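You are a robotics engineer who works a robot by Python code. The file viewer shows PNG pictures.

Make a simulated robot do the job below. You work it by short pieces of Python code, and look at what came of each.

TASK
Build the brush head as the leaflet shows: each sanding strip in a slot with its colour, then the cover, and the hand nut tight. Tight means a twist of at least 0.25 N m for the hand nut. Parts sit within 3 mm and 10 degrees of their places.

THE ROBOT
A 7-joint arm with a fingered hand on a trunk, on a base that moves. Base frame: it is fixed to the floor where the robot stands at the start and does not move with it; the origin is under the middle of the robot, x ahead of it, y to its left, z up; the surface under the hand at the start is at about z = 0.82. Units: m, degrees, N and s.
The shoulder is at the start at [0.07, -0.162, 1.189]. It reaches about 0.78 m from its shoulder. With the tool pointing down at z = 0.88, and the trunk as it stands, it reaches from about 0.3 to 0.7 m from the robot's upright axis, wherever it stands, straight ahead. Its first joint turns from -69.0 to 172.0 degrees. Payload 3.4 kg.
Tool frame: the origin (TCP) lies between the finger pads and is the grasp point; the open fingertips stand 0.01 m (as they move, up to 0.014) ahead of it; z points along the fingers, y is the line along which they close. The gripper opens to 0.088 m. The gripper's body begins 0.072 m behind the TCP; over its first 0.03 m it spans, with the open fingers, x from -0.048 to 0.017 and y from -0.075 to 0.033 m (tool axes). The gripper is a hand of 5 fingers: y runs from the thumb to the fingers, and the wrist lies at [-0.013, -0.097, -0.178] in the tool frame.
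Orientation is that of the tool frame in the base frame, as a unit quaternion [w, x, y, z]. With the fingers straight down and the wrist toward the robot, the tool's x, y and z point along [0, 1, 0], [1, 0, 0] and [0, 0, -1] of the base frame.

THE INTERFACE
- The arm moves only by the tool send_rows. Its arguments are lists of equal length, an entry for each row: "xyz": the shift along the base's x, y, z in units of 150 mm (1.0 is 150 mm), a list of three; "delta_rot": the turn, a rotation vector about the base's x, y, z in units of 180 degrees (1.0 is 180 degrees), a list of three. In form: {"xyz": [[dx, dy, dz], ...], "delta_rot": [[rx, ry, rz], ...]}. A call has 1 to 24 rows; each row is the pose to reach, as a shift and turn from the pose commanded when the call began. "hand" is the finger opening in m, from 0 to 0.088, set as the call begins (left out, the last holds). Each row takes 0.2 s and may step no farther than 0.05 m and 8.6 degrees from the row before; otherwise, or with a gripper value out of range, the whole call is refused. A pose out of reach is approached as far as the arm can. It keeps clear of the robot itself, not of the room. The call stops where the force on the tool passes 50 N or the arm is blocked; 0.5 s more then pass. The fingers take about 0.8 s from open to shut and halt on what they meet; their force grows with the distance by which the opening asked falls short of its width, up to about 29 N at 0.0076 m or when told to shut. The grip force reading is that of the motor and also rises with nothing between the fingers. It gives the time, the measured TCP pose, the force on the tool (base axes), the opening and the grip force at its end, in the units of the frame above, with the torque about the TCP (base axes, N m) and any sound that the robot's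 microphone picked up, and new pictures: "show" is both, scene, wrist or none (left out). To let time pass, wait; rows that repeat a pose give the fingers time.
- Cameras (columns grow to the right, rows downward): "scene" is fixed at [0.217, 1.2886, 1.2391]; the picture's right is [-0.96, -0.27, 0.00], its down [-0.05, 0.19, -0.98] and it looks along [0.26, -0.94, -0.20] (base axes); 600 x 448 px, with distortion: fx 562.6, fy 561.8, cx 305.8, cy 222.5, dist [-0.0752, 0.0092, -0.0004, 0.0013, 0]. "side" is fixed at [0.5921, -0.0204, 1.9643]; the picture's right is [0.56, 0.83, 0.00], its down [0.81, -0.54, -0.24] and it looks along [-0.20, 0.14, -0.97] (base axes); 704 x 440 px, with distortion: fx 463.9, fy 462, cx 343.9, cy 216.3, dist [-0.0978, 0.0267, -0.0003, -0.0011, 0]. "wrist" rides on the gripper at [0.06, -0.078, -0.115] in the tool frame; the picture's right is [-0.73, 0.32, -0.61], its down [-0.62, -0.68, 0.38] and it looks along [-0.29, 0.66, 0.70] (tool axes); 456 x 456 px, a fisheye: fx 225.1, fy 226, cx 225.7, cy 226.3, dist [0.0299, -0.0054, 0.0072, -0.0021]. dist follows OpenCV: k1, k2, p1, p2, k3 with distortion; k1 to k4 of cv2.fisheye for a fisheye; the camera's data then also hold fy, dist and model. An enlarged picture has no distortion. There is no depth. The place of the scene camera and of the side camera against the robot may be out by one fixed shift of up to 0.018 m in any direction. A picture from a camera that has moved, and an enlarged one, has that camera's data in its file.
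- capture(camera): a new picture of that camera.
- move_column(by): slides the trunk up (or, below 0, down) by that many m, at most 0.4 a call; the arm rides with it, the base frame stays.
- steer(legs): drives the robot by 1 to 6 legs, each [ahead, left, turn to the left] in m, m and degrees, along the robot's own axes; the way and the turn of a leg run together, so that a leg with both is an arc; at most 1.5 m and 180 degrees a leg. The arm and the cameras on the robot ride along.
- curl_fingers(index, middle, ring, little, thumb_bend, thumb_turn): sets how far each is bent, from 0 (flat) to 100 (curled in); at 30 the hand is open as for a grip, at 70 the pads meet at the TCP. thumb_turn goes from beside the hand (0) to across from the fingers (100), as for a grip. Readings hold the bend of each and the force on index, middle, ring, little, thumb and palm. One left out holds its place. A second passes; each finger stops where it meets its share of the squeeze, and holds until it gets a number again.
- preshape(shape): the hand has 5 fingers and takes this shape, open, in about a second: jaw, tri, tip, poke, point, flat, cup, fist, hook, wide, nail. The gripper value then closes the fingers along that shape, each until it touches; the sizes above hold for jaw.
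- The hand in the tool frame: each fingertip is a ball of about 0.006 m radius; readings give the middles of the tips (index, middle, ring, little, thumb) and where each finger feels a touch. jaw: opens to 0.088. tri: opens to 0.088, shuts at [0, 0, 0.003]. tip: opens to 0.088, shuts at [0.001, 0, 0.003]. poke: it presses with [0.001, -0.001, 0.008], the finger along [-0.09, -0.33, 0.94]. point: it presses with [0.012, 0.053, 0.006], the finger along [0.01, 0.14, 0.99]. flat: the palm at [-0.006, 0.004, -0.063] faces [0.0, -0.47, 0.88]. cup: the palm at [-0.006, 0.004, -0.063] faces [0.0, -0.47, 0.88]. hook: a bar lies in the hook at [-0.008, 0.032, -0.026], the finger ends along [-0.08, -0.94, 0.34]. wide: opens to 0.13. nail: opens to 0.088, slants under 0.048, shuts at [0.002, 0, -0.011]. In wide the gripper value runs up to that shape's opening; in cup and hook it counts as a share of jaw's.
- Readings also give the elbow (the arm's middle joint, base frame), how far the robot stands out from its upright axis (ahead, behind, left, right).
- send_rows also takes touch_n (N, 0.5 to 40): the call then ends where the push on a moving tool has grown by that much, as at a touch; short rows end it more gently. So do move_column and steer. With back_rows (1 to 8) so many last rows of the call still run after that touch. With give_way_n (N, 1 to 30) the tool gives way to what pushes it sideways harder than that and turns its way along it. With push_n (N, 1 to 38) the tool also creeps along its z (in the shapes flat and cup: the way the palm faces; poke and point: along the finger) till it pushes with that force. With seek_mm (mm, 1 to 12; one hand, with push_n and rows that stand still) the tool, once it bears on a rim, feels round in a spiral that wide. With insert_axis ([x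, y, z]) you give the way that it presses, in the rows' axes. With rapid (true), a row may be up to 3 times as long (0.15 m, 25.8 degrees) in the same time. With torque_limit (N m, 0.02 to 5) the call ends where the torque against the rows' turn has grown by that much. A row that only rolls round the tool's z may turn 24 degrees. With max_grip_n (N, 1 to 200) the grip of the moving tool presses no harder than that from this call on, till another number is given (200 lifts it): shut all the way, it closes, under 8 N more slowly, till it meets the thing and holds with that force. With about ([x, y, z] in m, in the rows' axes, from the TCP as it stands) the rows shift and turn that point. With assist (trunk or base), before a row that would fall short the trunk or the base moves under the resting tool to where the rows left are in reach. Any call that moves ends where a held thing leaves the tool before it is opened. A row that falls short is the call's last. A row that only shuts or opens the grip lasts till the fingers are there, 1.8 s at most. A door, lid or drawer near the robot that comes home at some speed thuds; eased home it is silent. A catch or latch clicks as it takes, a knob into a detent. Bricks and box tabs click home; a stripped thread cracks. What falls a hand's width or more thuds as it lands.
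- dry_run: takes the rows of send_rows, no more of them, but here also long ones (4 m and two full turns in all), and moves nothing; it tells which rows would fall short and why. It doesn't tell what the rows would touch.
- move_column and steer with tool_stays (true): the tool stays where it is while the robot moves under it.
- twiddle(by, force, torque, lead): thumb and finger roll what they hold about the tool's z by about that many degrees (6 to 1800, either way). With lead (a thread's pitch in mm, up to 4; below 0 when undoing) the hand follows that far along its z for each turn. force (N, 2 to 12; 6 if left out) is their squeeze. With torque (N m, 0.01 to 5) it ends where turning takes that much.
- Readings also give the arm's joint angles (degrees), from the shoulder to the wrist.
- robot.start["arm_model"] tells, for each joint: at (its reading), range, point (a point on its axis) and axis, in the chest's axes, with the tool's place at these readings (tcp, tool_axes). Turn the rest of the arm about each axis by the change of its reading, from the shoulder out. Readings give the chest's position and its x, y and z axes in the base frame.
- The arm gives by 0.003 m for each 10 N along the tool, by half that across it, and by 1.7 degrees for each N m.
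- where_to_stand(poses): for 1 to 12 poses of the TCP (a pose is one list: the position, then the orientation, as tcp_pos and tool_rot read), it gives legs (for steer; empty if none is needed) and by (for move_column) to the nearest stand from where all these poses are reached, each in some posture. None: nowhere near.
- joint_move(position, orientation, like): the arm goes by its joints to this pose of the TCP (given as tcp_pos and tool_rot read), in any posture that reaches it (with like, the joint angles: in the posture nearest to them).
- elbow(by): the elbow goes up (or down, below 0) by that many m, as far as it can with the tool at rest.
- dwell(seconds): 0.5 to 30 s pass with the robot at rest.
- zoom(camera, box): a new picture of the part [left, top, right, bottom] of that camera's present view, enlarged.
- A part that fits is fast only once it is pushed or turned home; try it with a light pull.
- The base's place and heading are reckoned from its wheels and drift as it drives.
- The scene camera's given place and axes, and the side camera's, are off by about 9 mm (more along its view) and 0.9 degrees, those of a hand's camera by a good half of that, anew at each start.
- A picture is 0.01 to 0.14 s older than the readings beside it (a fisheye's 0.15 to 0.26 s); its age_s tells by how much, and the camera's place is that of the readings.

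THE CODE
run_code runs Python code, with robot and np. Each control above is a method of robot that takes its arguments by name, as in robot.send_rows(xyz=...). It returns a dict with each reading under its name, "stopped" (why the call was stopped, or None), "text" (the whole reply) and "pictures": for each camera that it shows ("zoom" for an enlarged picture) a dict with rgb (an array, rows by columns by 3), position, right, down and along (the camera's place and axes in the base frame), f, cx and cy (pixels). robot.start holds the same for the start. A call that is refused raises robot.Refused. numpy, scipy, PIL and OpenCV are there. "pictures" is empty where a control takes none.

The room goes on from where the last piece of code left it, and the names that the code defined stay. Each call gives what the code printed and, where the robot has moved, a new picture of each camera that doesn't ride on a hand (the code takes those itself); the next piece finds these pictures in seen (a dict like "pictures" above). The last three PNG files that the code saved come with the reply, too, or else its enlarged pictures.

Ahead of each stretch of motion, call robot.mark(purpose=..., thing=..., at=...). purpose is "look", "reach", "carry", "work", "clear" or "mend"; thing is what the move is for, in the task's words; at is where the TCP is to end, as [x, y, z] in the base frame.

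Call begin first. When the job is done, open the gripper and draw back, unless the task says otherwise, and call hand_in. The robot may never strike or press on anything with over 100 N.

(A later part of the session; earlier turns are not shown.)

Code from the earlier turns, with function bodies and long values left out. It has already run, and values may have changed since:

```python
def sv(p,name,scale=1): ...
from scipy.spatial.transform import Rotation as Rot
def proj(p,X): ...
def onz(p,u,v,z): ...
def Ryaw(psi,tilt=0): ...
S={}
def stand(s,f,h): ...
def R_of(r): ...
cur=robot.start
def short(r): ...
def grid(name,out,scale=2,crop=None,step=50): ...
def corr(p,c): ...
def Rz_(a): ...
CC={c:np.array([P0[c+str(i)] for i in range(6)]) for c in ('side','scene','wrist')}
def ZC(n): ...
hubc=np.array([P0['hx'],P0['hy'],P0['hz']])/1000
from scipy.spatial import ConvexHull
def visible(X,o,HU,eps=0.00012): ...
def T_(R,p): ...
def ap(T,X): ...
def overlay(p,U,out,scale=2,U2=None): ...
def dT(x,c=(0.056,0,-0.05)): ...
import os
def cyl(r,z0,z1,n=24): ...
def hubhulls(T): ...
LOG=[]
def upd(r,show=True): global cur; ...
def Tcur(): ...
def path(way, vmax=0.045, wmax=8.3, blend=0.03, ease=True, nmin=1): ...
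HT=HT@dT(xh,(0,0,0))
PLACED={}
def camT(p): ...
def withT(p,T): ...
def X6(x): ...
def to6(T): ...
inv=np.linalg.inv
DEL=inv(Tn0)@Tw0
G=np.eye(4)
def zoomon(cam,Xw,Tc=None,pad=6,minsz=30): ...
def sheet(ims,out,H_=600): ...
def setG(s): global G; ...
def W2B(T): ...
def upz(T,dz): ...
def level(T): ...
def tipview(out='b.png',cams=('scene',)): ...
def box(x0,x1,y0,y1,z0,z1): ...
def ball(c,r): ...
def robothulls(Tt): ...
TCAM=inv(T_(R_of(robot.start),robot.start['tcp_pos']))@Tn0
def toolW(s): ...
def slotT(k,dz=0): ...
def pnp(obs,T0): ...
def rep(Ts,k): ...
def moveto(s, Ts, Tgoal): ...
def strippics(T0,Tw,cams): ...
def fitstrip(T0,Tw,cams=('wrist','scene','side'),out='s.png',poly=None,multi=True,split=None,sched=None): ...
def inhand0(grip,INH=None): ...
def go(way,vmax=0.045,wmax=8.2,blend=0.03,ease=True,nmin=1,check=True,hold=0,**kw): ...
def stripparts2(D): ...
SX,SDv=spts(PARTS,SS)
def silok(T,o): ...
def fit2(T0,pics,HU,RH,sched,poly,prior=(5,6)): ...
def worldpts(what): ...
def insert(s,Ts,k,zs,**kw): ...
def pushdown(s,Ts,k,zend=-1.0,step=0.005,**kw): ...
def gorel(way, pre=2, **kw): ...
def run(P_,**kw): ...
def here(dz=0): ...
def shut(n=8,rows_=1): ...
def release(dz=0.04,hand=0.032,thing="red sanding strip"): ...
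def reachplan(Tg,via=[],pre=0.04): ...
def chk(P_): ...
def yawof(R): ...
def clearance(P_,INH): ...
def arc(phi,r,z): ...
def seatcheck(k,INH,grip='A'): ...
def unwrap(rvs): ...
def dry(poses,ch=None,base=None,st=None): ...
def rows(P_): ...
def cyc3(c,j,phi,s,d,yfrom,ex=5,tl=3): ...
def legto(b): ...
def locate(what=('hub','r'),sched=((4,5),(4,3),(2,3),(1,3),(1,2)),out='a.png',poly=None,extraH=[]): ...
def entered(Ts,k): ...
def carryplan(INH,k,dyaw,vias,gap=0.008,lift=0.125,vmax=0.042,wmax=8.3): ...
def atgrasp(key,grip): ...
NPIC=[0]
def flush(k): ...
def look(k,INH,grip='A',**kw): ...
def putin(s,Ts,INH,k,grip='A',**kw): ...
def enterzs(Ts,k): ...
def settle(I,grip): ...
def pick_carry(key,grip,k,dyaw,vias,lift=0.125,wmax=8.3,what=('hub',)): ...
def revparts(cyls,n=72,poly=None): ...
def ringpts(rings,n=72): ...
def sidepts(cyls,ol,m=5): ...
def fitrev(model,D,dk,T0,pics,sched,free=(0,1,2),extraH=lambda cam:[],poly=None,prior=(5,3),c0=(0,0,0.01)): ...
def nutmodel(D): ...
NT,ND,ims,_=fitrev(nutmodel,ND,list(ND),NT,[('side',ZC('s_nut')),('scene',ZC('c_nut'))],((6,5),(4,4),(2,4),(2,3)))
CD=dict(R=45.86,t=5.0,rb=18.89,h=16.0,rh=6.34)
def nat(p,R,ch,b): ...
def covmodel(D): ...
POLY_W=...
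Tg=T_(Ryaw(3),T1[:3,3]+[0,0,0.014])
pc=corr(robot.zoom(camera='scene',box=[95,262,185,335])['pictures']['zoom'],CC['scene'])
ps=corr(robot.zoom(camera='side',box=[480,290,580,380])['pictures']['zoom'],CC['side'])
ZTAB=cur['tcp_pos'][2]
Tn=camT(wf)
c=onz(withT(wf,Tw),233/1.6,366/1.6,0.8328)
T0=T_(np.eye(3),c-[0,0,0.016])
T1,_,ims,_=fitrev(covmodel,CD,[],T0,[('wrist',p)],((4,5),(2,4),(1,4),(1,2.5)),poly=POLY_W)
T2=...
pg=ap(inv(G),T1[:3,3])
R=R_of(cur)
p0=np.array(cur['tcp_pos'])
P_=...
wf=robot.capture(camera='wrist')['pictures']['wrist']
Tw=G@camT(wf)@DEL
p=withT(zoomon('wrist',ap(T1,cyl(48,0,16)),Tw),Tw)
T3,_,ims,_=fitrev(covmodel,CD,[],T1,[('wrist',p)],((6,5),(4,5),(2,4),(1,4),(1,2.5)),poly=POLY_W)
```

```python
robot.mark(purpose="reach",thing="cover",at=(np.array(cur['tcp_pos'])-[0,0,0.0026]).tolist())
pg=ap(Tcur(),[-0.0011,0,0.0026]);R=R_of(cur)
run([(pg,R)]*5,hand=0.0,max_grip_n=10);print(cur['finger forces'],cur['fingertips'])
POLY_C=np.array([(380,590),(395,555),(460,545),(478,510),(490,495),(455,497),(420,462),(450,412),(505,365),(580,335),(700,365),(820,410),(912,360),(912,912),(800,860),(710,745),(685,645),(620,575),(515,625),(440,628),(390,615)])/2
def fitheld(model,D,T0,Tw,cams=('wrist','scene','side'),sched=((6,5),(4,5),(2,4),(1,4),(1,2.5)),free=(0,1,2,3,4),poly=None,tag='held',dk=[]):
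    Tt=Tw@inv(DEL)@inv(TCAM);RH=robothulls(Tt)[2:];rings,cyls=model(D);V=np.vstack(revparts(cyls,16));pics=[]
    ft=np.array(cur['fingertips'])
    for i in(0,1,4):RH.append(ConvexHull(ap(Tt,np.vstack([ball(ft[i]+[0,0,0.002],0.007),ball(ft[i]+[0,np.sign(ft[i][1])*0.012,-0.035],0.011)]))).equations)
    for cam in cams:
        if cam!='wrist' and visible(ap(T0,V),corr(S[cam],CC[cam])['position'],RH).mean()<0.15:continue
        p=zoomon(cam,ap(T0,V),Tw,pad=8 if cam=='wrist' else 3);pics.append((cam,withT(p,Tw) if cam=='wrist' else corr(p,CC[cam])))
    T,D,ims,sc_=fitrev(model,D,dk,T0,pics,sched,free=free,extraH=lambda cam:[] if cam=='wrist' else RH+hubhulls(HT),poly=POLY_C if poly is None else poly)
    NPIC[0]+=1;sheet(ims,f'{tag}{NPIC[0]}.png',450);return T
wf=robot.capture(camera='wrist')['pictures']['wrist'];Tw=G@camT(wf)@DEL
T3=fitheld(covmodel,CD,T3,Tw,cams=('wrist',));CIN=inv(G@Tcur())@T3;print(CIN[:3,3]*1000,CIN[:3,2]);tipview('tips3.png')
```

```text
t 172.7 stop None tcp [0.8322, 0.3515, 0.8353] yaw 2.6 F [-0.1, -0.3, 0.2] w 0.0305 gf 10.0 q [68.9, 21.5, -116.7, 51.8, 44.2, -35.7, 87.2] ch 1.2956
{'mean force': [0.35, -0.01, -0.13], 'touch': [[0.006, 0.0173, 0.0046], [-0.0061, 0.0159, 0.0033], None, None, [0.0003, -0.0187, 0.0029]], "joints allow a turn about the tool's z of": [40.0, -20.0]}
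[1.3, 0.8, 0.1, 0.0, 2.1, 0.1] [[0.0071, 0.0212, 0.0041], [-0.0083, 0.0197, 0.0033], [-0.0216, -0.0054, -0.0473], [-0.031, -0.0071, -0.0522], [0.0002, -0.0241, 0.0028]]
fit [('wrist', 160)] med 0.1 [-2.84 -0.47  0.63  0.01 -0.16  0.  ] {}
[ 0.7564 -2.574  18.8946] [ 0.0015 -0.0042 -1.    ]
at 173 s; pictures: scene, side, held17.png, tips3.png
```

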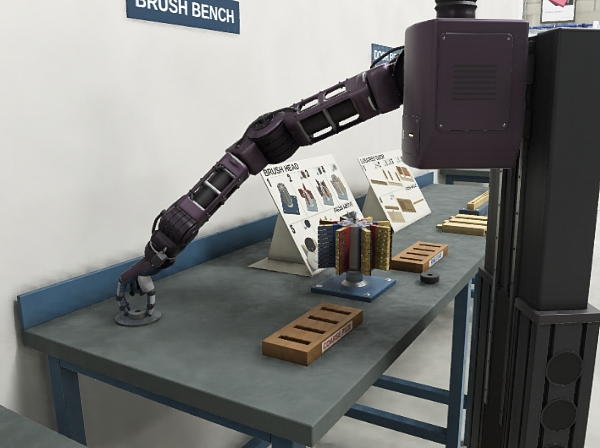

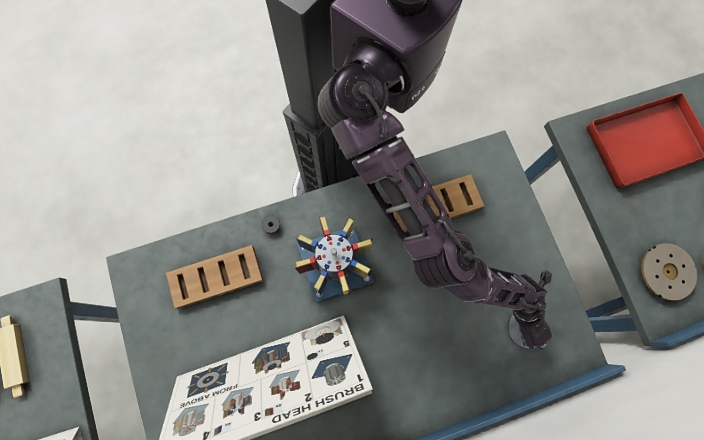

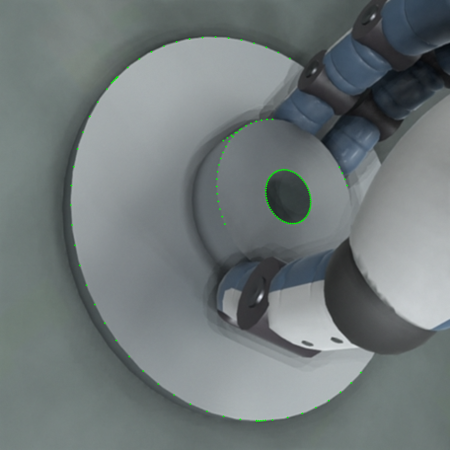

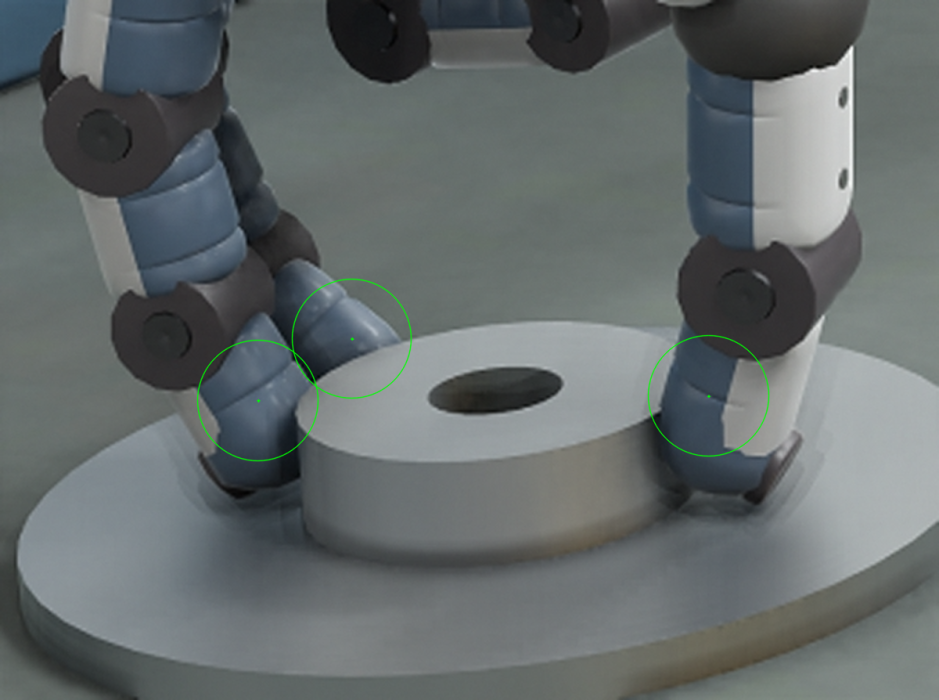

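```python
def measure_strips():
    out={}
    for k in range(8):
        T0=slotT(k);keep=PLACED.pop(k);pics,HU,RH=strippics(T0,G@Tcur()@TCAM@DEL,('scene','side'));PLACED[k]=keep
        L=[fit2(T0@dT(np.array([0,0,0,0,0,a],float),(0.033,0,-0.05)),pics,HU,RH,((2,4),(1,3),(1,2)),None,prior=(0.3,0.15)) for a in(-3,0,3)]
        T,M,sc_=max(L,key=lambda a:a[2]);out[k]=T;print(k,[(m[0],len(m[2])) for m in M],end='');rep(T,k)
    return out
PLACED.update(measure_strips())
p=corr(zoomon('side',ap(HT,cyl(92,-10,0))),CC['side']);U=np.vstack([proj(p,ap(T,SX[SX[:,2]>-0.002])) for T in PLACED.values()]);overlay(p,U,'top.png')
```

```text
0 [('scene', 85), ('side', 321)]  rot [ 0.21  0.59 -0.18] foot tip err [ -0.48   0.71 -99.95] top err [ 0.55  0.33 -0.36]
1 [('scene', 207), ('side', 300)]  rot [ 0.02  0.21 -0.66] foot tip err [  0.22  -0.31 -99.81] top err [ 0.58 -0.35 -0.21]
2 [('scene', 303), ('side', 278)]  rot [0.03 0.49 0.01] foot tip err [ -0.2   -0.51 -99.76] top err [ 0.65 -0.56 -0.16]
3 [('scene', 343), ('side', 194)]  rot [0.04 0.07 0.36] foot tip err [  0.61   0.23 -99.86] top err [ 0.73  0.16 -0.26]
4 [('scene', 300), ('side', 190)]  rot [-0.08  0.57 -0.81] foot tip err [ -0.5   -0.04 -99.78] top err [ 0.5   0.09 -0.18]
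5 [('scene', 92), ('side', 201)]  rot [-0.05  0.12  1.8 ] foot tip err [   0.16   -0.44 -100.05] top err [ 0.36 -0.35 -0.45]
6 [('scene', 76), ('side', 256)]  rot [-0.    0.7  -1.51] foot tip err [ -0.83  -0.3  -99.91] top err [ 0.39 -0.31 -0.31]
7 [('scene', 83), ('side', 289)]  rot [0.14 0.6  1.43] foot tip err [ -0.88   0.26 -99.83] top err [ 0.16  0.03 -0.24]
at 173 s; pictures: top.png
```

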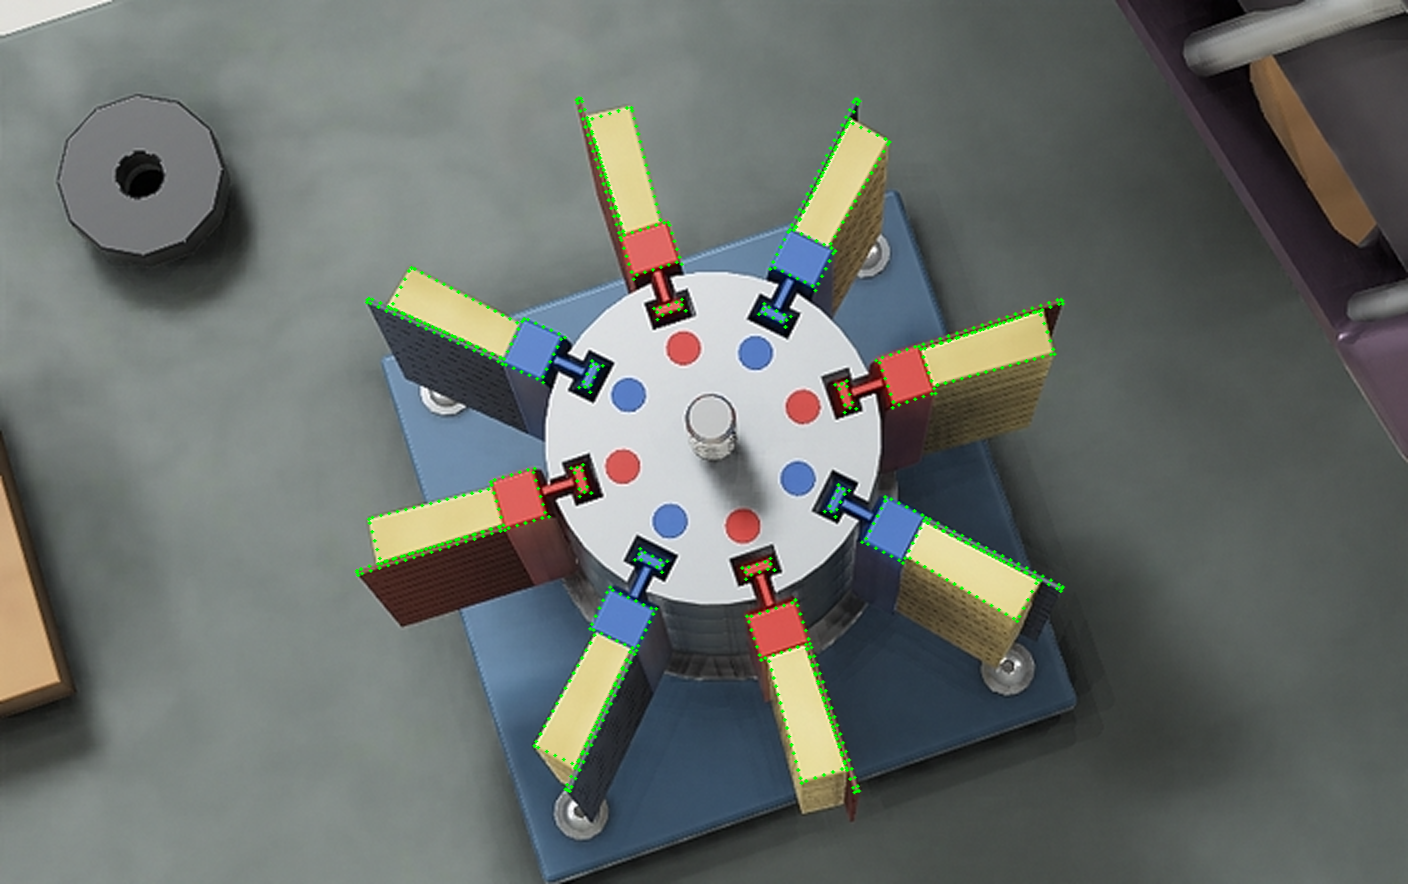

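```python
b4=stand(0.27,-0.03,-15);b0_=cur['robot x, y, heading']
def rel(p,R,bto):  # pose now that becomes (p,R) once the base stands at bto
    b0=cur['robot x, y, heading'];Rb=Rz_(b0[2]-bto[2]);return Rb@(np.array(p)-[bto[0],bto[1],0])+[b0[0],b0[1],0],Rb@R
pe,Re=rel(np.r_[ap(inv(G),hubc)[:2],1.055],Ryaw(35),b4);print(pe,yawof(Re))
robot.mark(purpose="carry",thing="cover",at=[0.441,0.055,0.991])
P_=[here(0),here(0),here(0.003),here(0.010)]+path([here(0.05),(pe,Re)],0.035,8,0.025)[1:]
run(chk(P_));print(cur['finger forces'],cur['fingertips'])
wf=robot.capture(camera='wrist')['pictures']['wrist'];Tw=G@camT(wf)@DEL
T3=fitheld(covmodel,CD,G@Tcur()@CIN,Tw,cams=('wrist',));CIN=inv(G@Tcur())@T3;print(CIN[:3,3]*1000,CIN[:3,2])
```

```text
[0.6308 0.3669 1.055 ] 68.1
t 176.3 stop None tcp [0.632, 0.3669, 1.0548] yaw 68.3 F [-0.4, -1.1, -1.2] w 0.028 gf 10.3 q [107.4, 52.0, -126.1, 123.4, 64.9, -31.9, 33.5] ch 1.2956
{'touch': [[0.0084, 0.017, 0.0034], [-0.0047, 0.0136, 0.0024], None, None, [0.0015, -0.0172, 0.003]], "joints allow a turn about the tool's z of": [150.0, 0.0]}
[5.4, 3.0, 0.0, 0.0, 8.3, 0.1] [[0.0076, 0.0204, 0.0034], [-0.0078, 0.0179, 0.0029], [-0.0213, -0.0035, -0.0551], [-0.0307, -0.0051, -0.0595], [-0.0002, -0.0218, 0.0031]]
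fit [('wrist', 163)] med 0.12 [ 1.01  3.13  0.12 -3.01  0.23  0.  ] {}
[ 3.3102 -1.4802 18.7568] [ 0.0538  0.0025 -0.9986]
at 176 s; pictures: scene, side, held18.png
```

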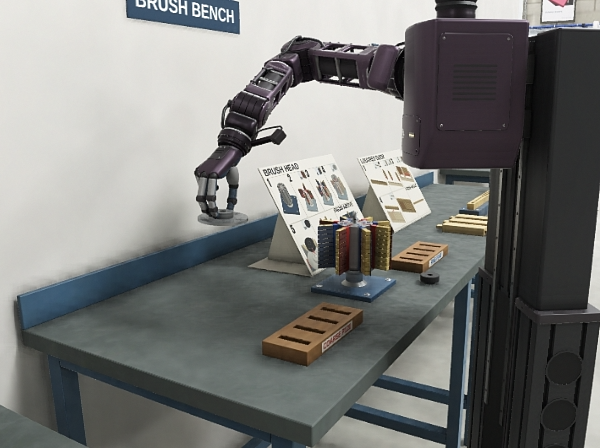

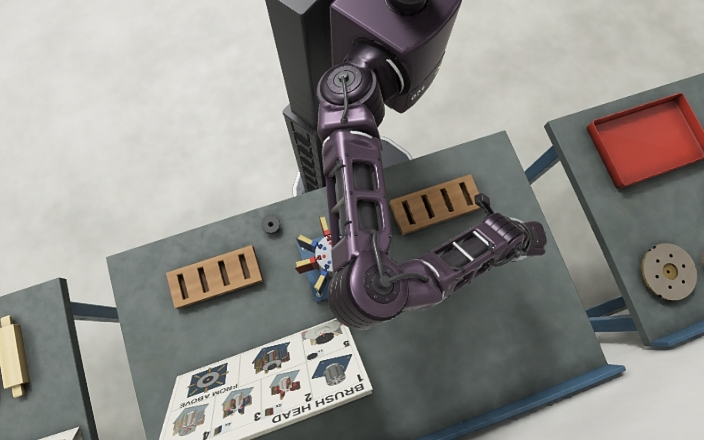

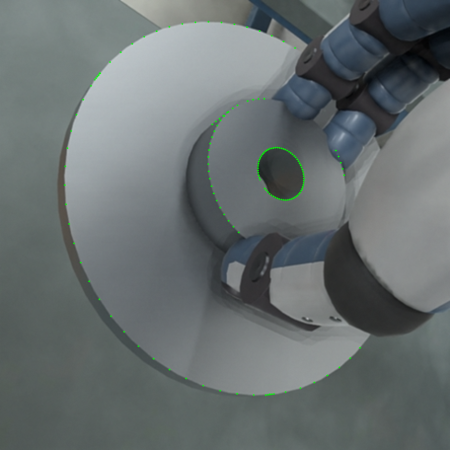

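```python
upd(robot.steer(legs=[legto(b4)]));print(cur['robot x, y, heading'],cur['finger forces']);STAND=4
_wp=worldpts
def worldpts(what):
    if what=='head':
        o=(G@Tcur()@TCAM)[:3,3];L=[_wp('hub')]+[(ap(T,SX[silok(T,o)]),SDv[silok(T,o)]@T[:3,:3].T) for T in PLACED.values()]
        return np.vstack([l[0] for l in L]),np.vstack([l[1] for l in L])
    return _wp(what)
def revhulls(model,D,T):return [ConvexHull(ap(T,V)).equations for V in revparts([(r+1,a,b) for r,a,b in model(D)[1]],24)]
def lookrev(model,D,IN,sched=((8,6),(6,5),(4,4),(2,3),(1,3),(1,2)),extra=[],poly=None,tag='held',cams=('wrist','scene','side')):
    poly=POLY_C if poly is None else poly
    s=locate(('head',),sched=sched,poly=poly,extraH=revhulls(model,D,G@Tcur()@IN)+extra,out='loc.png');setG(s);NPIC[0]+=1;os.rename('loc.png',f'loc{NPIC[0]}.png')
    T=fitheld(model,D,toolW(s)@IN,s['Tw'],poly=poly,tag=tag,cams=cams);E=inv(T_(np.eye(3),HT[:3,3]))@T
    I=inv(toolW(s))@T;print('underside vs hub top (world axes)',(E[:3,3]*1000).round(2),'tilt',np.degrees(E[:2,2]).round(2),'in hand',(I[:3,3]*1000).round(1),np.degrees(I[:2,2]).round(1));return s,T,I
s40,Tc_,CIN=lookrev(covmodel,CD,CIN)
```

```text
t 178.7 stop None tcp [0.4329, 0.0569, 1.0548] yaw 35.3 F [-0.5, 0.4, -0.7] w 0.0287 gf 9.9 q [107.3, 52.1, -126.1, 123.5, 64.7, -32.0, 33.7] ch 1.2961
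{'touch': [[0.007, 0.0171, 0.0035], [-0.0051, 0.0156, 0.0028], None, None, [0.0002, -0.0178, 0.0007]]}
[0.0342, 0.2691, -15.0] [6.1, 3.3, 0.1, 0.0, 9.1, 0.1]
n [1237] med 0.24 cam change [ 1.2  -0.66  3.01  0.18 -0.05 -0.21]
fit [('wrist', 158), ('scene', 159)] med 0.47 [ 0.64  1.09 -1.26  1.3   0.38  0.  ] {}
underside vs hub top (world axes) [-7.09  2.13 63.08] tilt [-0.93  1.87] in hand [ 4.5 -0.8 20.1] [1.8 0.5]
at 179 s; pictures: scene, side, loc19.png, held20.png
```

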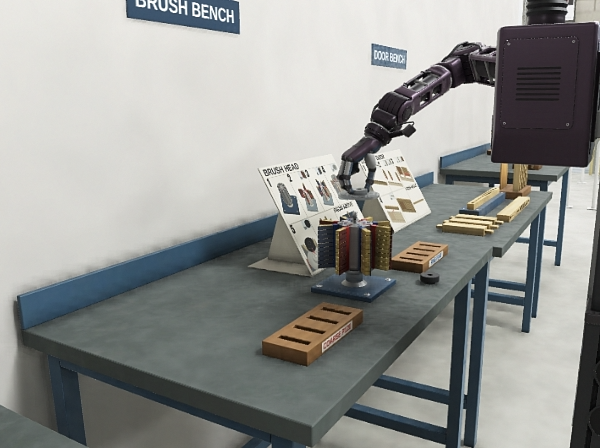

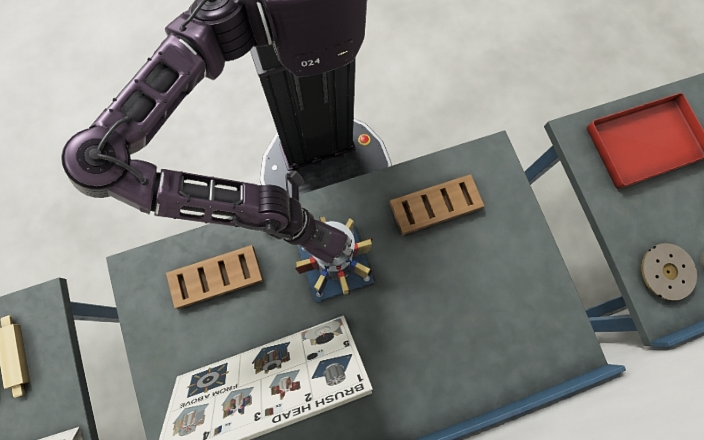

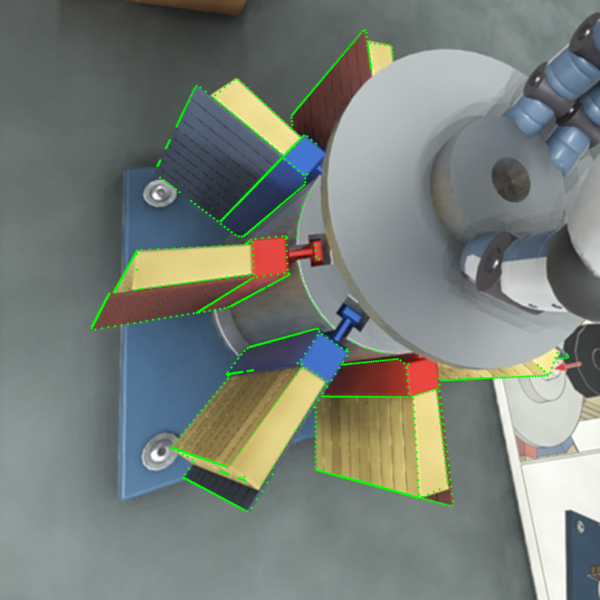

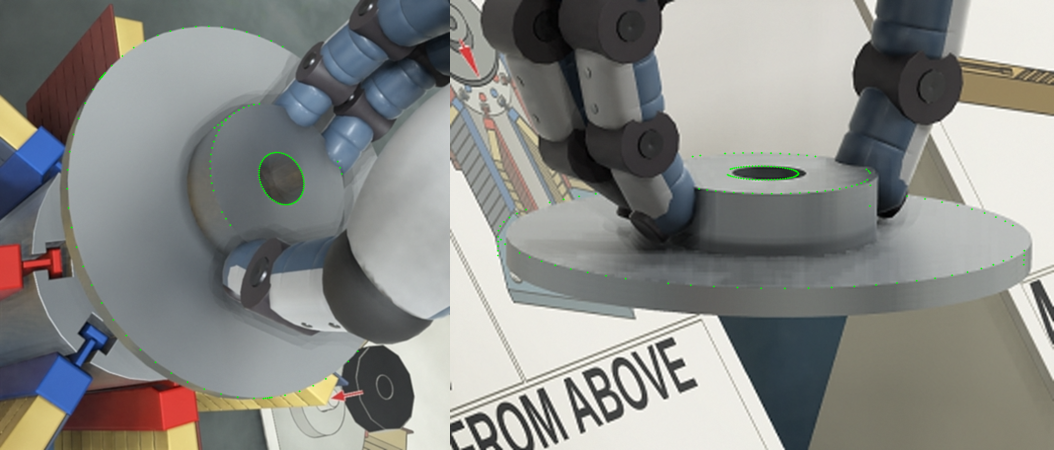

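```python
def revgoal(T,dz):
    z=T[:3,2];ax=np.cross(z,[0,0,1.]);R=Rot.from_rotvec(ax/np.linalg.norm(ax)*np.arcsin(np.linalg.norm(ax))).as_matrix()@T[:3,:3]
    return T_(R,HT[:3,3]+[0,0,dz])
pe=moveto(s40,Tc_,revgoal(Tc_,0.030));go([pe],vmax=0.012,hold=2)
s41,Tc_,CIN=lookrev(covmodel,CD,CIN,sched=((4,4),(2,3),(1,3),(1,2)))
```

```text
t 180.2 stop None tcp [0.4418, 0.0536, 1.0216] yaw 35.3 F [-0.3, 0.6, -0.7] w 0.0287 gf 10.1 q [97.7, 51.9, -122.4, 118.3, 62.3, -29.3, 30.9] ch 1.3006
{'mean force': [0.07, 0.2, -1.19], 'touch': [[0.0069, 0.0173, 0.0031], [-0.0046, 0.0151, 0.0031], None, None, [0.0, -0.0178, 0.0021]], "joints allow a turn about the tool's z of": [160.0, 0.0]}
n [1159] med 0.23 cam change [ 0.27  1.42 -2.79  0.06 -0.03  0.22]
fit [('wrist', 158), ('scene', 186), ('side', 31)] med 0.21 [ 0.2  -0.08 -0.33  0.11  0.28  0.  ] {}
underside vs hub top (world axes) [-0.78 -0.19 30.45] tilt [0.08 0.19] in hand [ 4.4 -0.7 20.4] [1.6 0.7]
at 180 s; pictures: scene, side, loc21.png, held22.png
```

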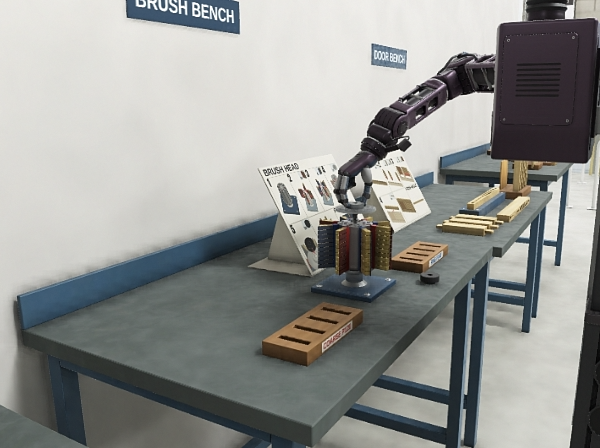

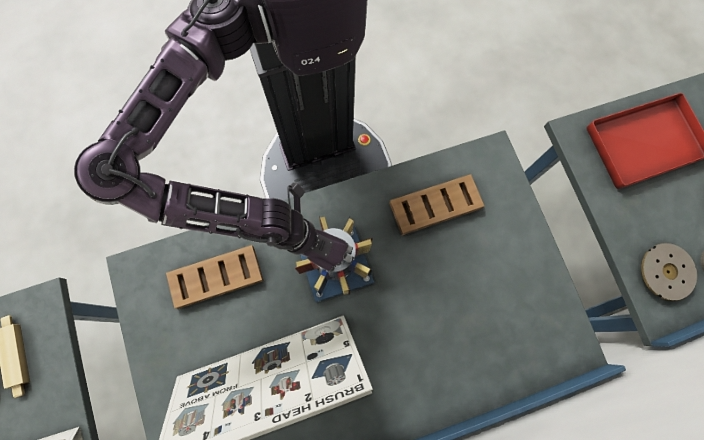

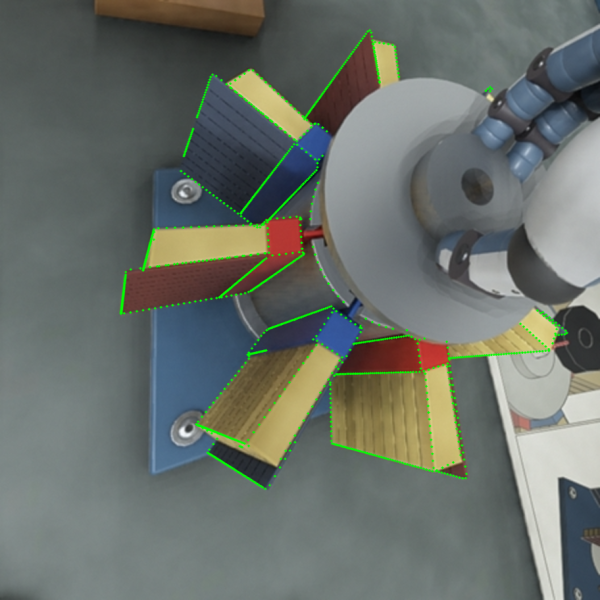

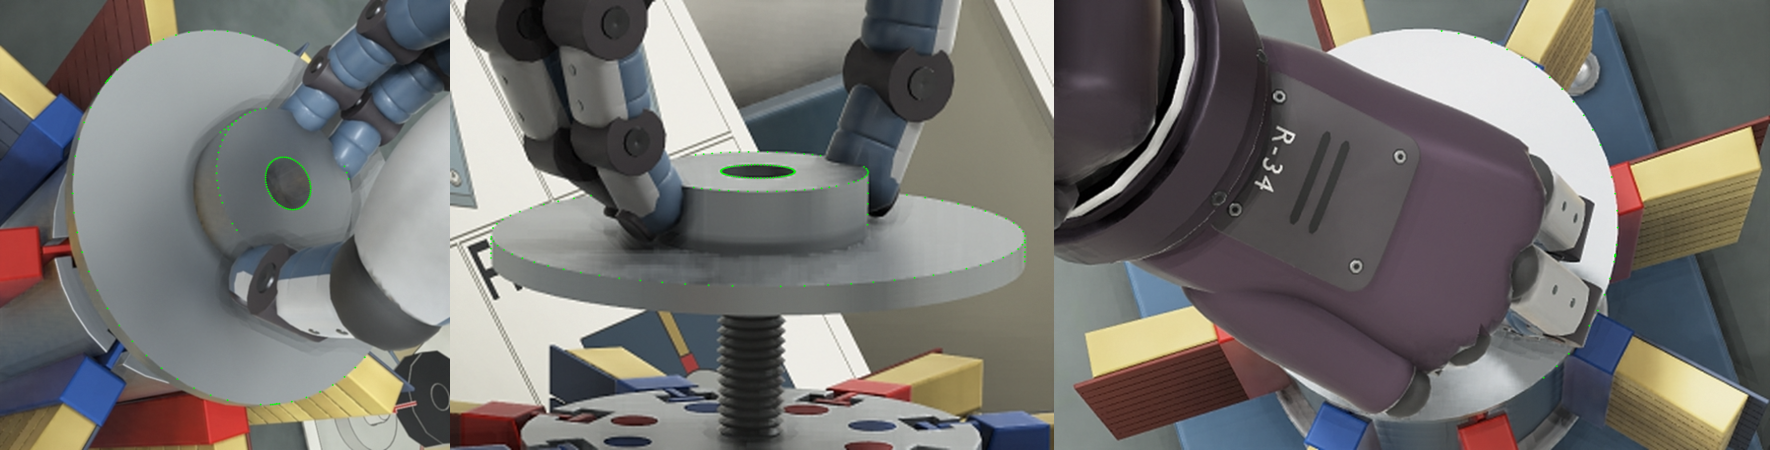

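```python
P_=[moveto(s41,Tc_,revgoal(Tc_,z/1000)) for z in(29,26.5,24,21,17,12,7,3,0.5,-1.5)]
run(chk(P_),touch_n=3);print(cur['finger forces'])
s42,Tc_,CIN=lookrev(covmodel,CD,CIN,sched=((4,4),(2,3),(1,3),(1,2)))
```

```text
t 183.1 stop stopped in row 10: the force on the tool changed by as much as was asked; the commanded pose now lies on the row's line, as far along as the tool got tcp [0.4421, 0.0537, 0.9916] yaw 35.1 F [0.6, 0.2, -0.9] w 0.029 gf 9.9 q [91.9, 51.0, -121.6, 115.1, 57.8, -26.7, 32.0] ch 1.3006
{'touch': [[0.0068, 0.017, 0.003], [-0.0043, 0.0149, 0.0035], None, None, [0.0, -0.0172, 0.0023]], "joints allow a turn about the tool's z of": [150.0, 0.0], 'stopped in row 10': "the force on the tool changed by as much as was asked; the commanded pose now lies on the row's line, as far along as the tool got"}
[6.0, 3.4, 0.1, 0.0, 8.8, 0.0]
n [1021] med 0.19 cam change [-0.09 -0.04  0.62  0.03 -0.04  0.01]
fit [('wrist', 146), ('scene', 154), ('side', 33)] med 0.32 [-0.09  0.04  0.06 -0.35  0.02  0.  ] {}
underside vs hub top (world axes) [ 0.26 -0.58  0.03] tilt [-0.01 -0.02] in hand [ 4.4 -0.8 20.4] [2.  0.8]
at 183 s; pictures: scene, side, loc23.png, held24.png
```

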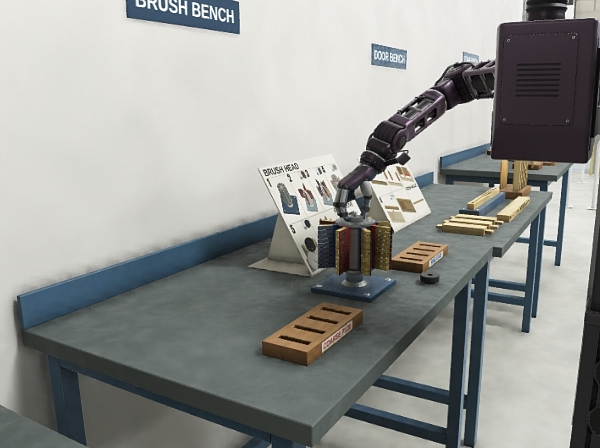

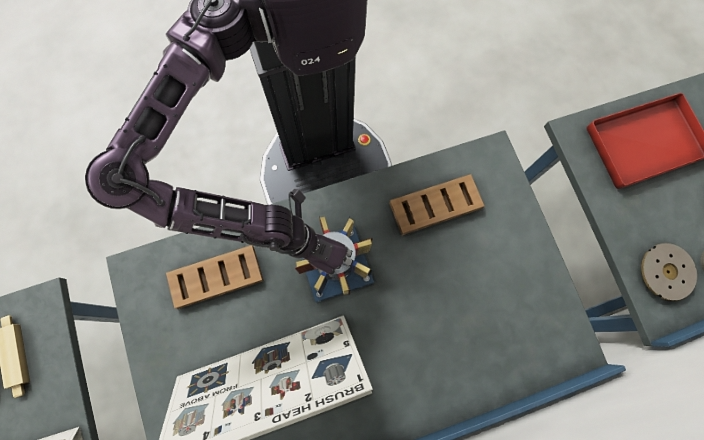

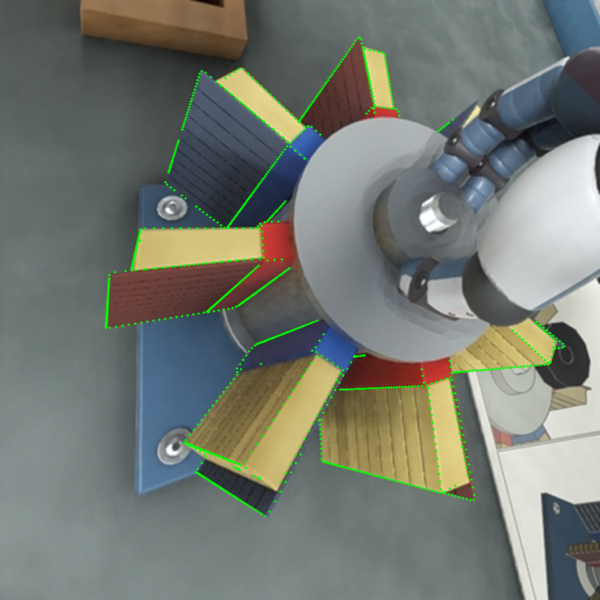

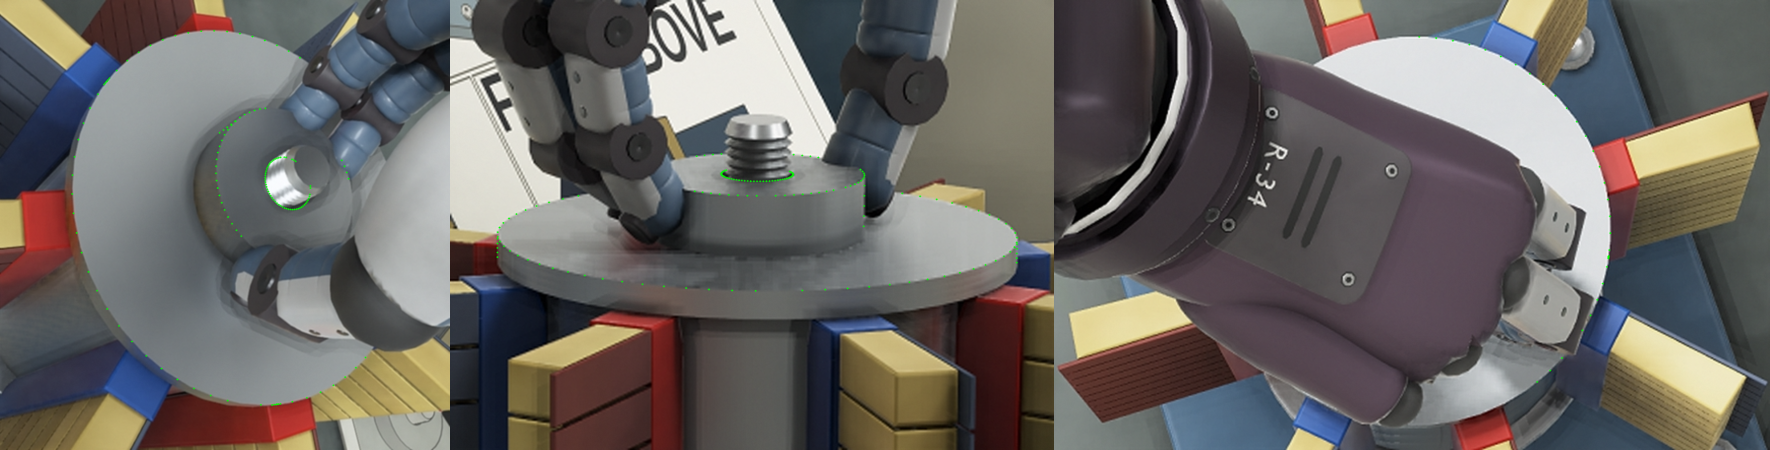

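```python
COV=T_(np.eye(3),Tc_[:3,3].copy())
release(0.04,hand=0.064,thing="cover")
Tg=T_(Ryaw(75),NT[:3,3]+[0,0,0.0184])
robot.mark(purpose="reach",thing="hand nut",at=W2B(Tg)[0].tolist())
P_=path([(np.array([0.33,0.0,1.035]),Ryaw(55)),(np.array([0.28,-0.024,0.98]),Ryaw(68)),W2B(upz(Tg,0.04))],0.045,8.2,0.025);run(chk(P_+[P_[-1]]))
wf=robot.capture(camera='wrist')['pictures']['wrist'];sv(wf,'n1.png',1.3);Tw=G@camT(wf)@DEL
def nutmodel(D): return [(D['R'],D['z0']),(D['R'],D['h']),(D['rh'],D['h'])],[(D['R'],D['z0'],D['h']),(D['rn'],0,D['z0'])]
p=withT(zoomon('wrist',ap(NT,cyl(27,0,20)),Tw),Tw)
T1,_,ims,_=fitrev(nutmodel,ND,[],NT,[('wrist',p)],((8,6),(6,5),(4,4),(2,4),(2,3)),poly=POLY_W);print(T1[:3,3],NT[:3,3]);sheet(ims,'n2.png',600)
```

```text
t 185.5 stop None tcp [0.4409, 0.0534, 1.0328] yaw 35.1 F [-0.4, 0.1, 0.3] w 0.0643 gf 0.1 q [98.8, 52.7, -121.6, 118.9, 65.7, -30.0, 28.6] ch 1.3006
{"joints allow a turn about the tool's z of": [160.0, 0.0]}
t 188.3 stop None tcp [0.2715, -0.0229, 0.875] yaw 74.8 F [-0.5, -0.5, -0.8] w 0.0643 gf 0.1 q [73.6, 69.7, -125.3, 109.7, 116.4, -25.2, -82.9] ch 1.2974
{"joints allow a turn about the tool's z of": [10.0, -180.0]}
fit [('wrist', 163)] med 0.54 [ 0.22 -3.23  0.7   0.    0.    0.  ] {}
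[ 0.2762 -0.026   0.8184] [ 0.276  -0.0228  0.8177]
at 188 s; pictures: scene, side, n1.png, n2.png
```

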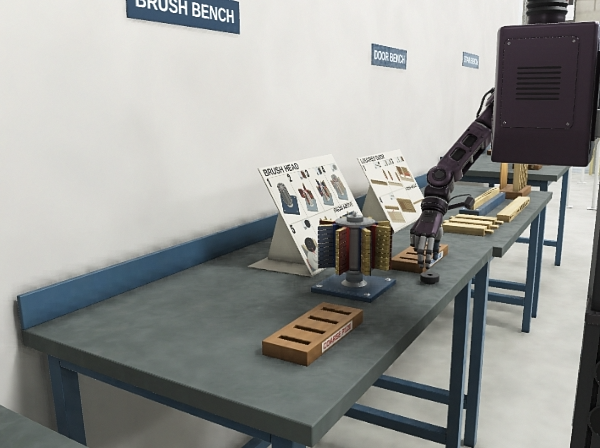

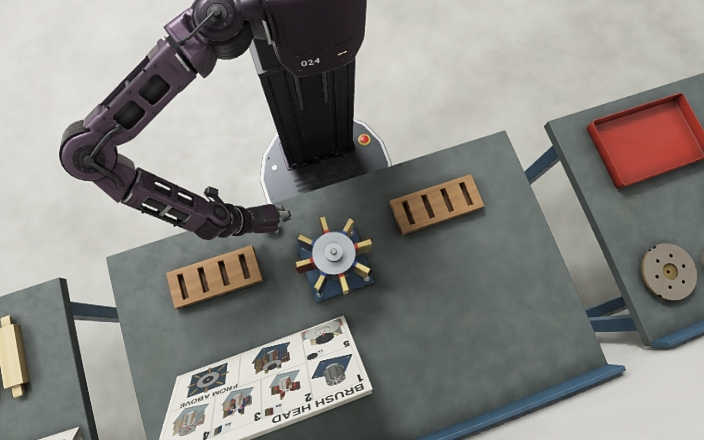

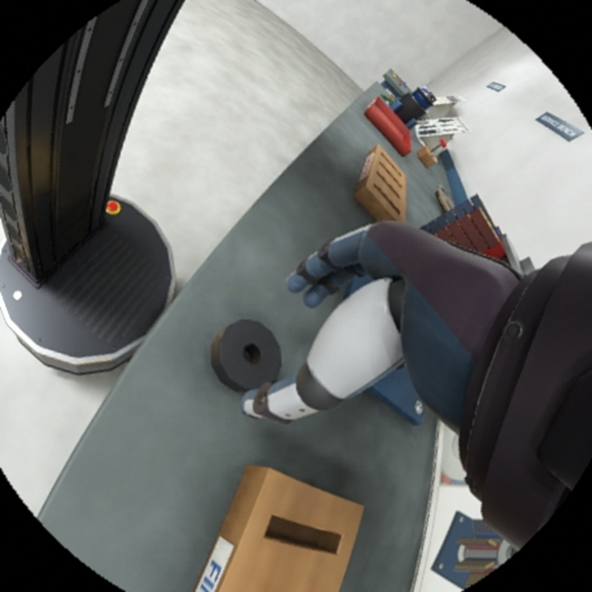

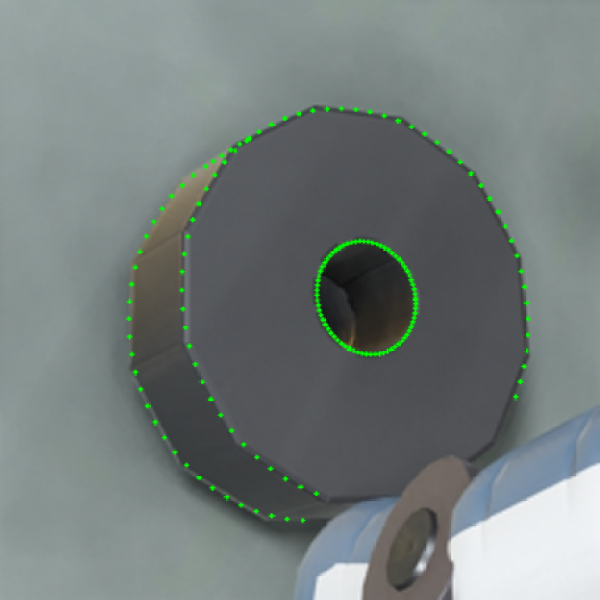

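```python
def ringpts(rings,n=72):
    a=(np.arange(n)+.5)*2*np.pi/n;X=[];Dv=[]
    for rg in rings:
        r,z=rg[:2]
        if len(rg)>2:
            am=(np.floor(a/(np.pi/6))+.5)*np.pi/6;rr=r/np.cos(a-am);X.append(np.c_[rr*np.cos(a),rr*np.sin(a),np.full(n,z)]);Dv.append(np.c_[-np.sin(am),np.cos(am),0*a])
        else:X.append(np.c_[r*np.cos(a),r*np.sin(a),np.full(n,z)]);Dv.append(np.c_[-np.sin(a),np.cos(a),0*a])
    return np.vstack(X)/1000,np.vstack(Dv)
def nutmodel(D): return [(D['R'],D['z0'],'p'),(D['R'],D['h'],'p'),(D['rh'],D['h'])],[(D['R']-0.05,D['z0'],D['h']),(D['rn'],0,D['z0'])]
_sidepts=sidepts
def sidepts(cyls,ol,m=5): return _sidepts(cyls if cyls[0][0]>30 else [],ol,m)
ND['R']=22.0;L=[]
for a in(0,10,20):
    L.append(fitrev(nutmodel,ND,['R','z0','rh'],NT@X6([0,0,0,0,0,a]),[('side',ZC('s_nut')),('scene',ZC('c_nut'))],((2,4),(2,3),(1,3)),free=(0,1,2,5),prior=(5,10)))
NT,ND,ims,_=max(L,key=lambda l:l[3]);print(ND,to6(NT))
T1,_,ims2,_=fitrev(nutmodel,ND,[],T_(NT[:3,:3],T1[:3,3]),[('wrist',p)],((2,4),(2,3),(1,3)),free=(0,1,2,5),poly=POLY_W);print(T1[:3,3]);sheet(ims+ims2,'n3.png',400)
Tg=T_(Ryaw(75),T1[:3,3]+[0,0,0.0186])@T_(np.eye(3),[0,0.001,0])
run(chk([W2B(upz(Tg,z)) for z in(0.032,0.018,0.007,0.001,0)]))
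wf=robot.capture(camera='wrist')['pictures']['wrist'];Tw=G@camT(wf)@DEL
T2=fitheld(nutmodel,ND,T1,Tw,cams=('wrist',),free=(0,1,2,5),poly=POLY_W,tag='n');print('nut in tool',ap(inv(G@Tcur()),T2[:3,3])*1000)
```

```text
fit [('side', 177), ('scene', 179)] med 0.53 [0.02 0.29 0.09 0.   0.   1.2 ] {'R': 21.96, 'z0': 5.22, 'rh': 6.4}
fit [('side', 179), ('scene', 178)] med 0.63 [ 0.06  0.18  0.06  0.    0.   -6.27] {'R': 22.05, 'z0': 5.22, 'rh': 6.38}
fit [('side', 177), ('scene', 177)] med 0.61 [0.09 0.03 0.01 0.   0.   5.63] {'R': 22.08, 'z0': 5.24, 'rh': 6.33}
{'R': 21.955538379379476, 'z0': 5.217970694174263, 'h': 18.77605340907412, 'rh': 6.3970954715489, 'rn': 17.50225349905591} [276.0055 -22.4822 817.8329   0.       0.       1.1996]
fit [('wrist', 158)] med 0.7 [-0.19 -0.1   0.33  0.    0.    0.06] {}
[ 0.276  -0.0261  0.8188]
t 189.7 stop None tcp [0.269, -0.0257, 0.8377] yaw 74.7 F [-0.2, -0.5, 0.1] w 0.0643 gf 0.1 q [63.7, 66.1, -120.1, 102.5, 122.8, -22.8, -92.5] ch 1.2974
{"joints allow a turn about the tool's z of": [90.0, -180.0]}
fit [('wrist', 129)] med 0.79 [-0.11  1.32 -0.37  0.    0.    0.25] {}
nut in tool [-0.3426  1.4204 19.5694]
at 190 s; pictures: scene, side, n3.png, n25.png
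```

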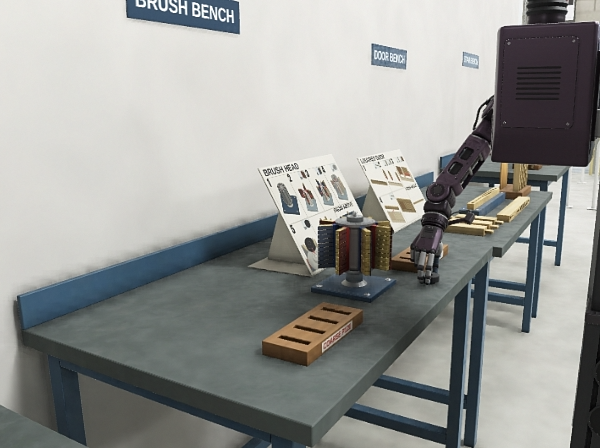

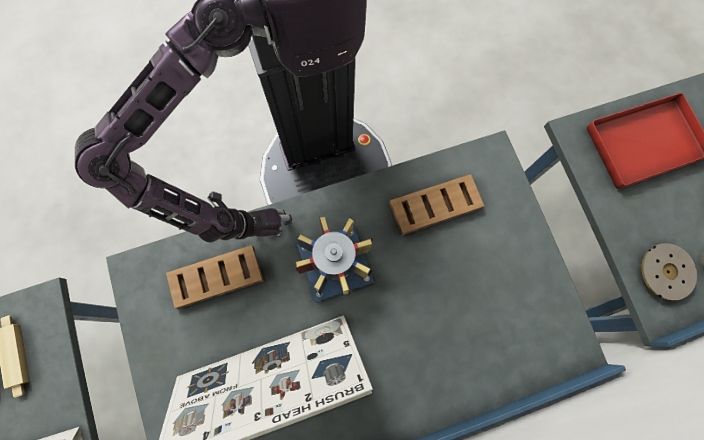

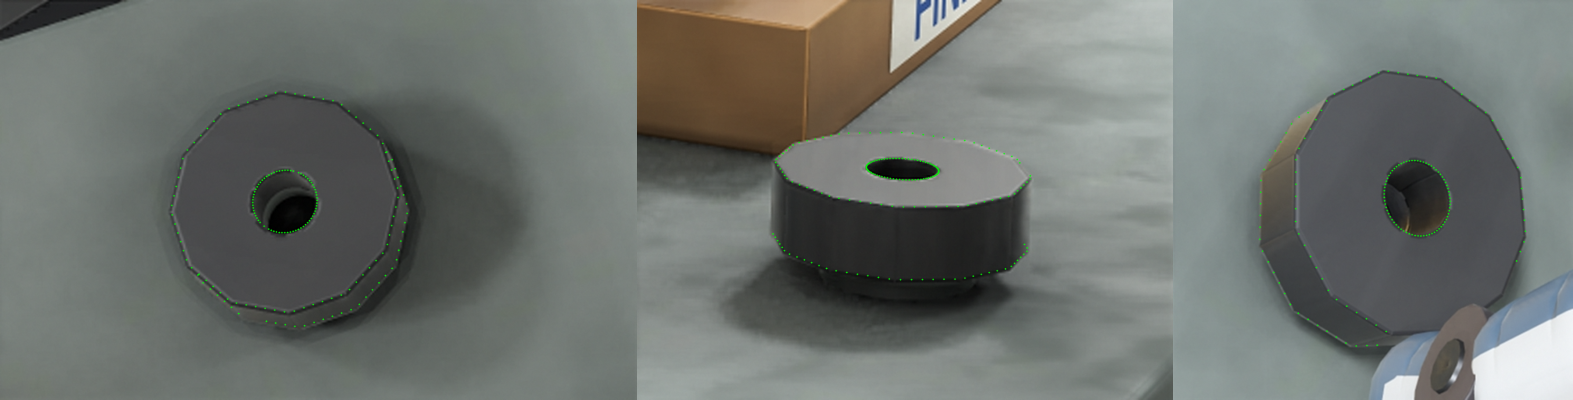

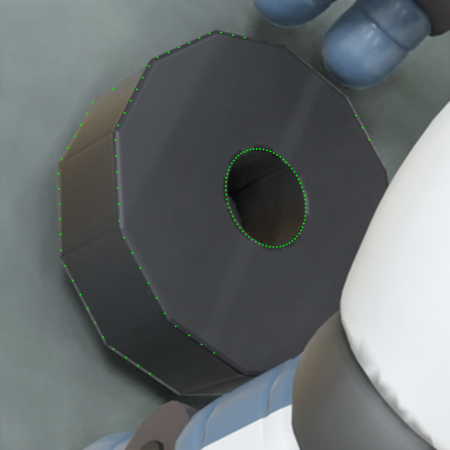

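```python
pg=ap(Tcur(),[0,0.001,0.0008]);R=R_of(cur)
run([(pg,R)]*7,hand=0.0,max_grip_n=10);print(cur['finger forces'],cur['fingertips'])
wf=robot.capture(camera='wrist')['pictures']['wrist'];Tw=G@camT(wf)@DEL
T2=fitheld(nutmodel,ND,T2,Tw,cams=('wrist',),free=(0,1,2,3,4,5),tag='n');NIN=inv(G@Tcur())@T2;print(NIN[:3,3]*1000,NIN[:3,2])
hb=ap(inv(G),hubc)
for y0,y1 in((120,-45),(135,-45),(135,-60),(150,-60),(150,-75)):
    P_=[here(0.1),(np.array([0.33,0.0,1.03]),Ryaw(100)),(np.r_[hb[:2],1.025],Ryaw(y0))]+[(np.r_[hb[:2],1.012],Ryaw(y)) for y in list(np.linspace(y0,y1,5))+list(np.linspace(y1,y0,5))[1:]+list(np.linspace(y0,y1,5))[1:3]]
    print(y0,y1,short(dry(P_))[:140])
print([(y,round(nat(np.r_[hb[:2],1.012],Ryaw(y),cur['chest position'][2],cur['robot x, y, heading']))) for y in range(-75,166,15)])
```

```text
t 191.6 stop None tcp [0.2693, -0.0228, 0.836] yaw 74.7 F [-0.6, 0.9, 0.2] w 0.0371 gf 7.3 q [63.7, 65.8, -120.2, 102.5, 122.6, -22.6, -92.2] ch 1.2974
{'mean force': [0.14, 0.06, 0.13], 'touch': [[0.0057, 0.0191, 0.0042], [-0.005, 0.0204, 0.003], None, None, [0.0008, -0.0212, 0.0029]], "joints allow a turn about the tool's z of": [90.0, -180.0]}
[3.3, 2.8, 0.0, 0.1, 5.9, 0.0] [[0.0073, 0.0234, 0.0031], [-0.0083, 0.0244, 0.0029], [-0.0212, -0.0058, -0.0495], [-0.0299, -0.0073, -0.0543], [-0.0001, -0.0263, 0.0024]]
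fit [('wrist', 109)] med 0.46 [-0.55  0.1   0.2  -2.21 -0.45 -1.2 ] {}
[-0.4554 -1.8189 17.6474] [ 0.0106  0.0399 -0.9991]
120 -45 every row is in reach
135 -45 every row is in reach
135 -60 every row is in reach
150 -60 every row is in reach
150 -75 every row is in reach
[(-75, 6), (-60, 4), (-45, 8), (-30, 8), (-15, 14), (0, 17), (15, 19), (30, 23), (45, 29), (60, 35), (75, 37), (90, 28), (105, 21), (120, 15), (135, 10), (150, 5), (165, 0)]
at 192 s; pictures: scene, side, n26.png
```

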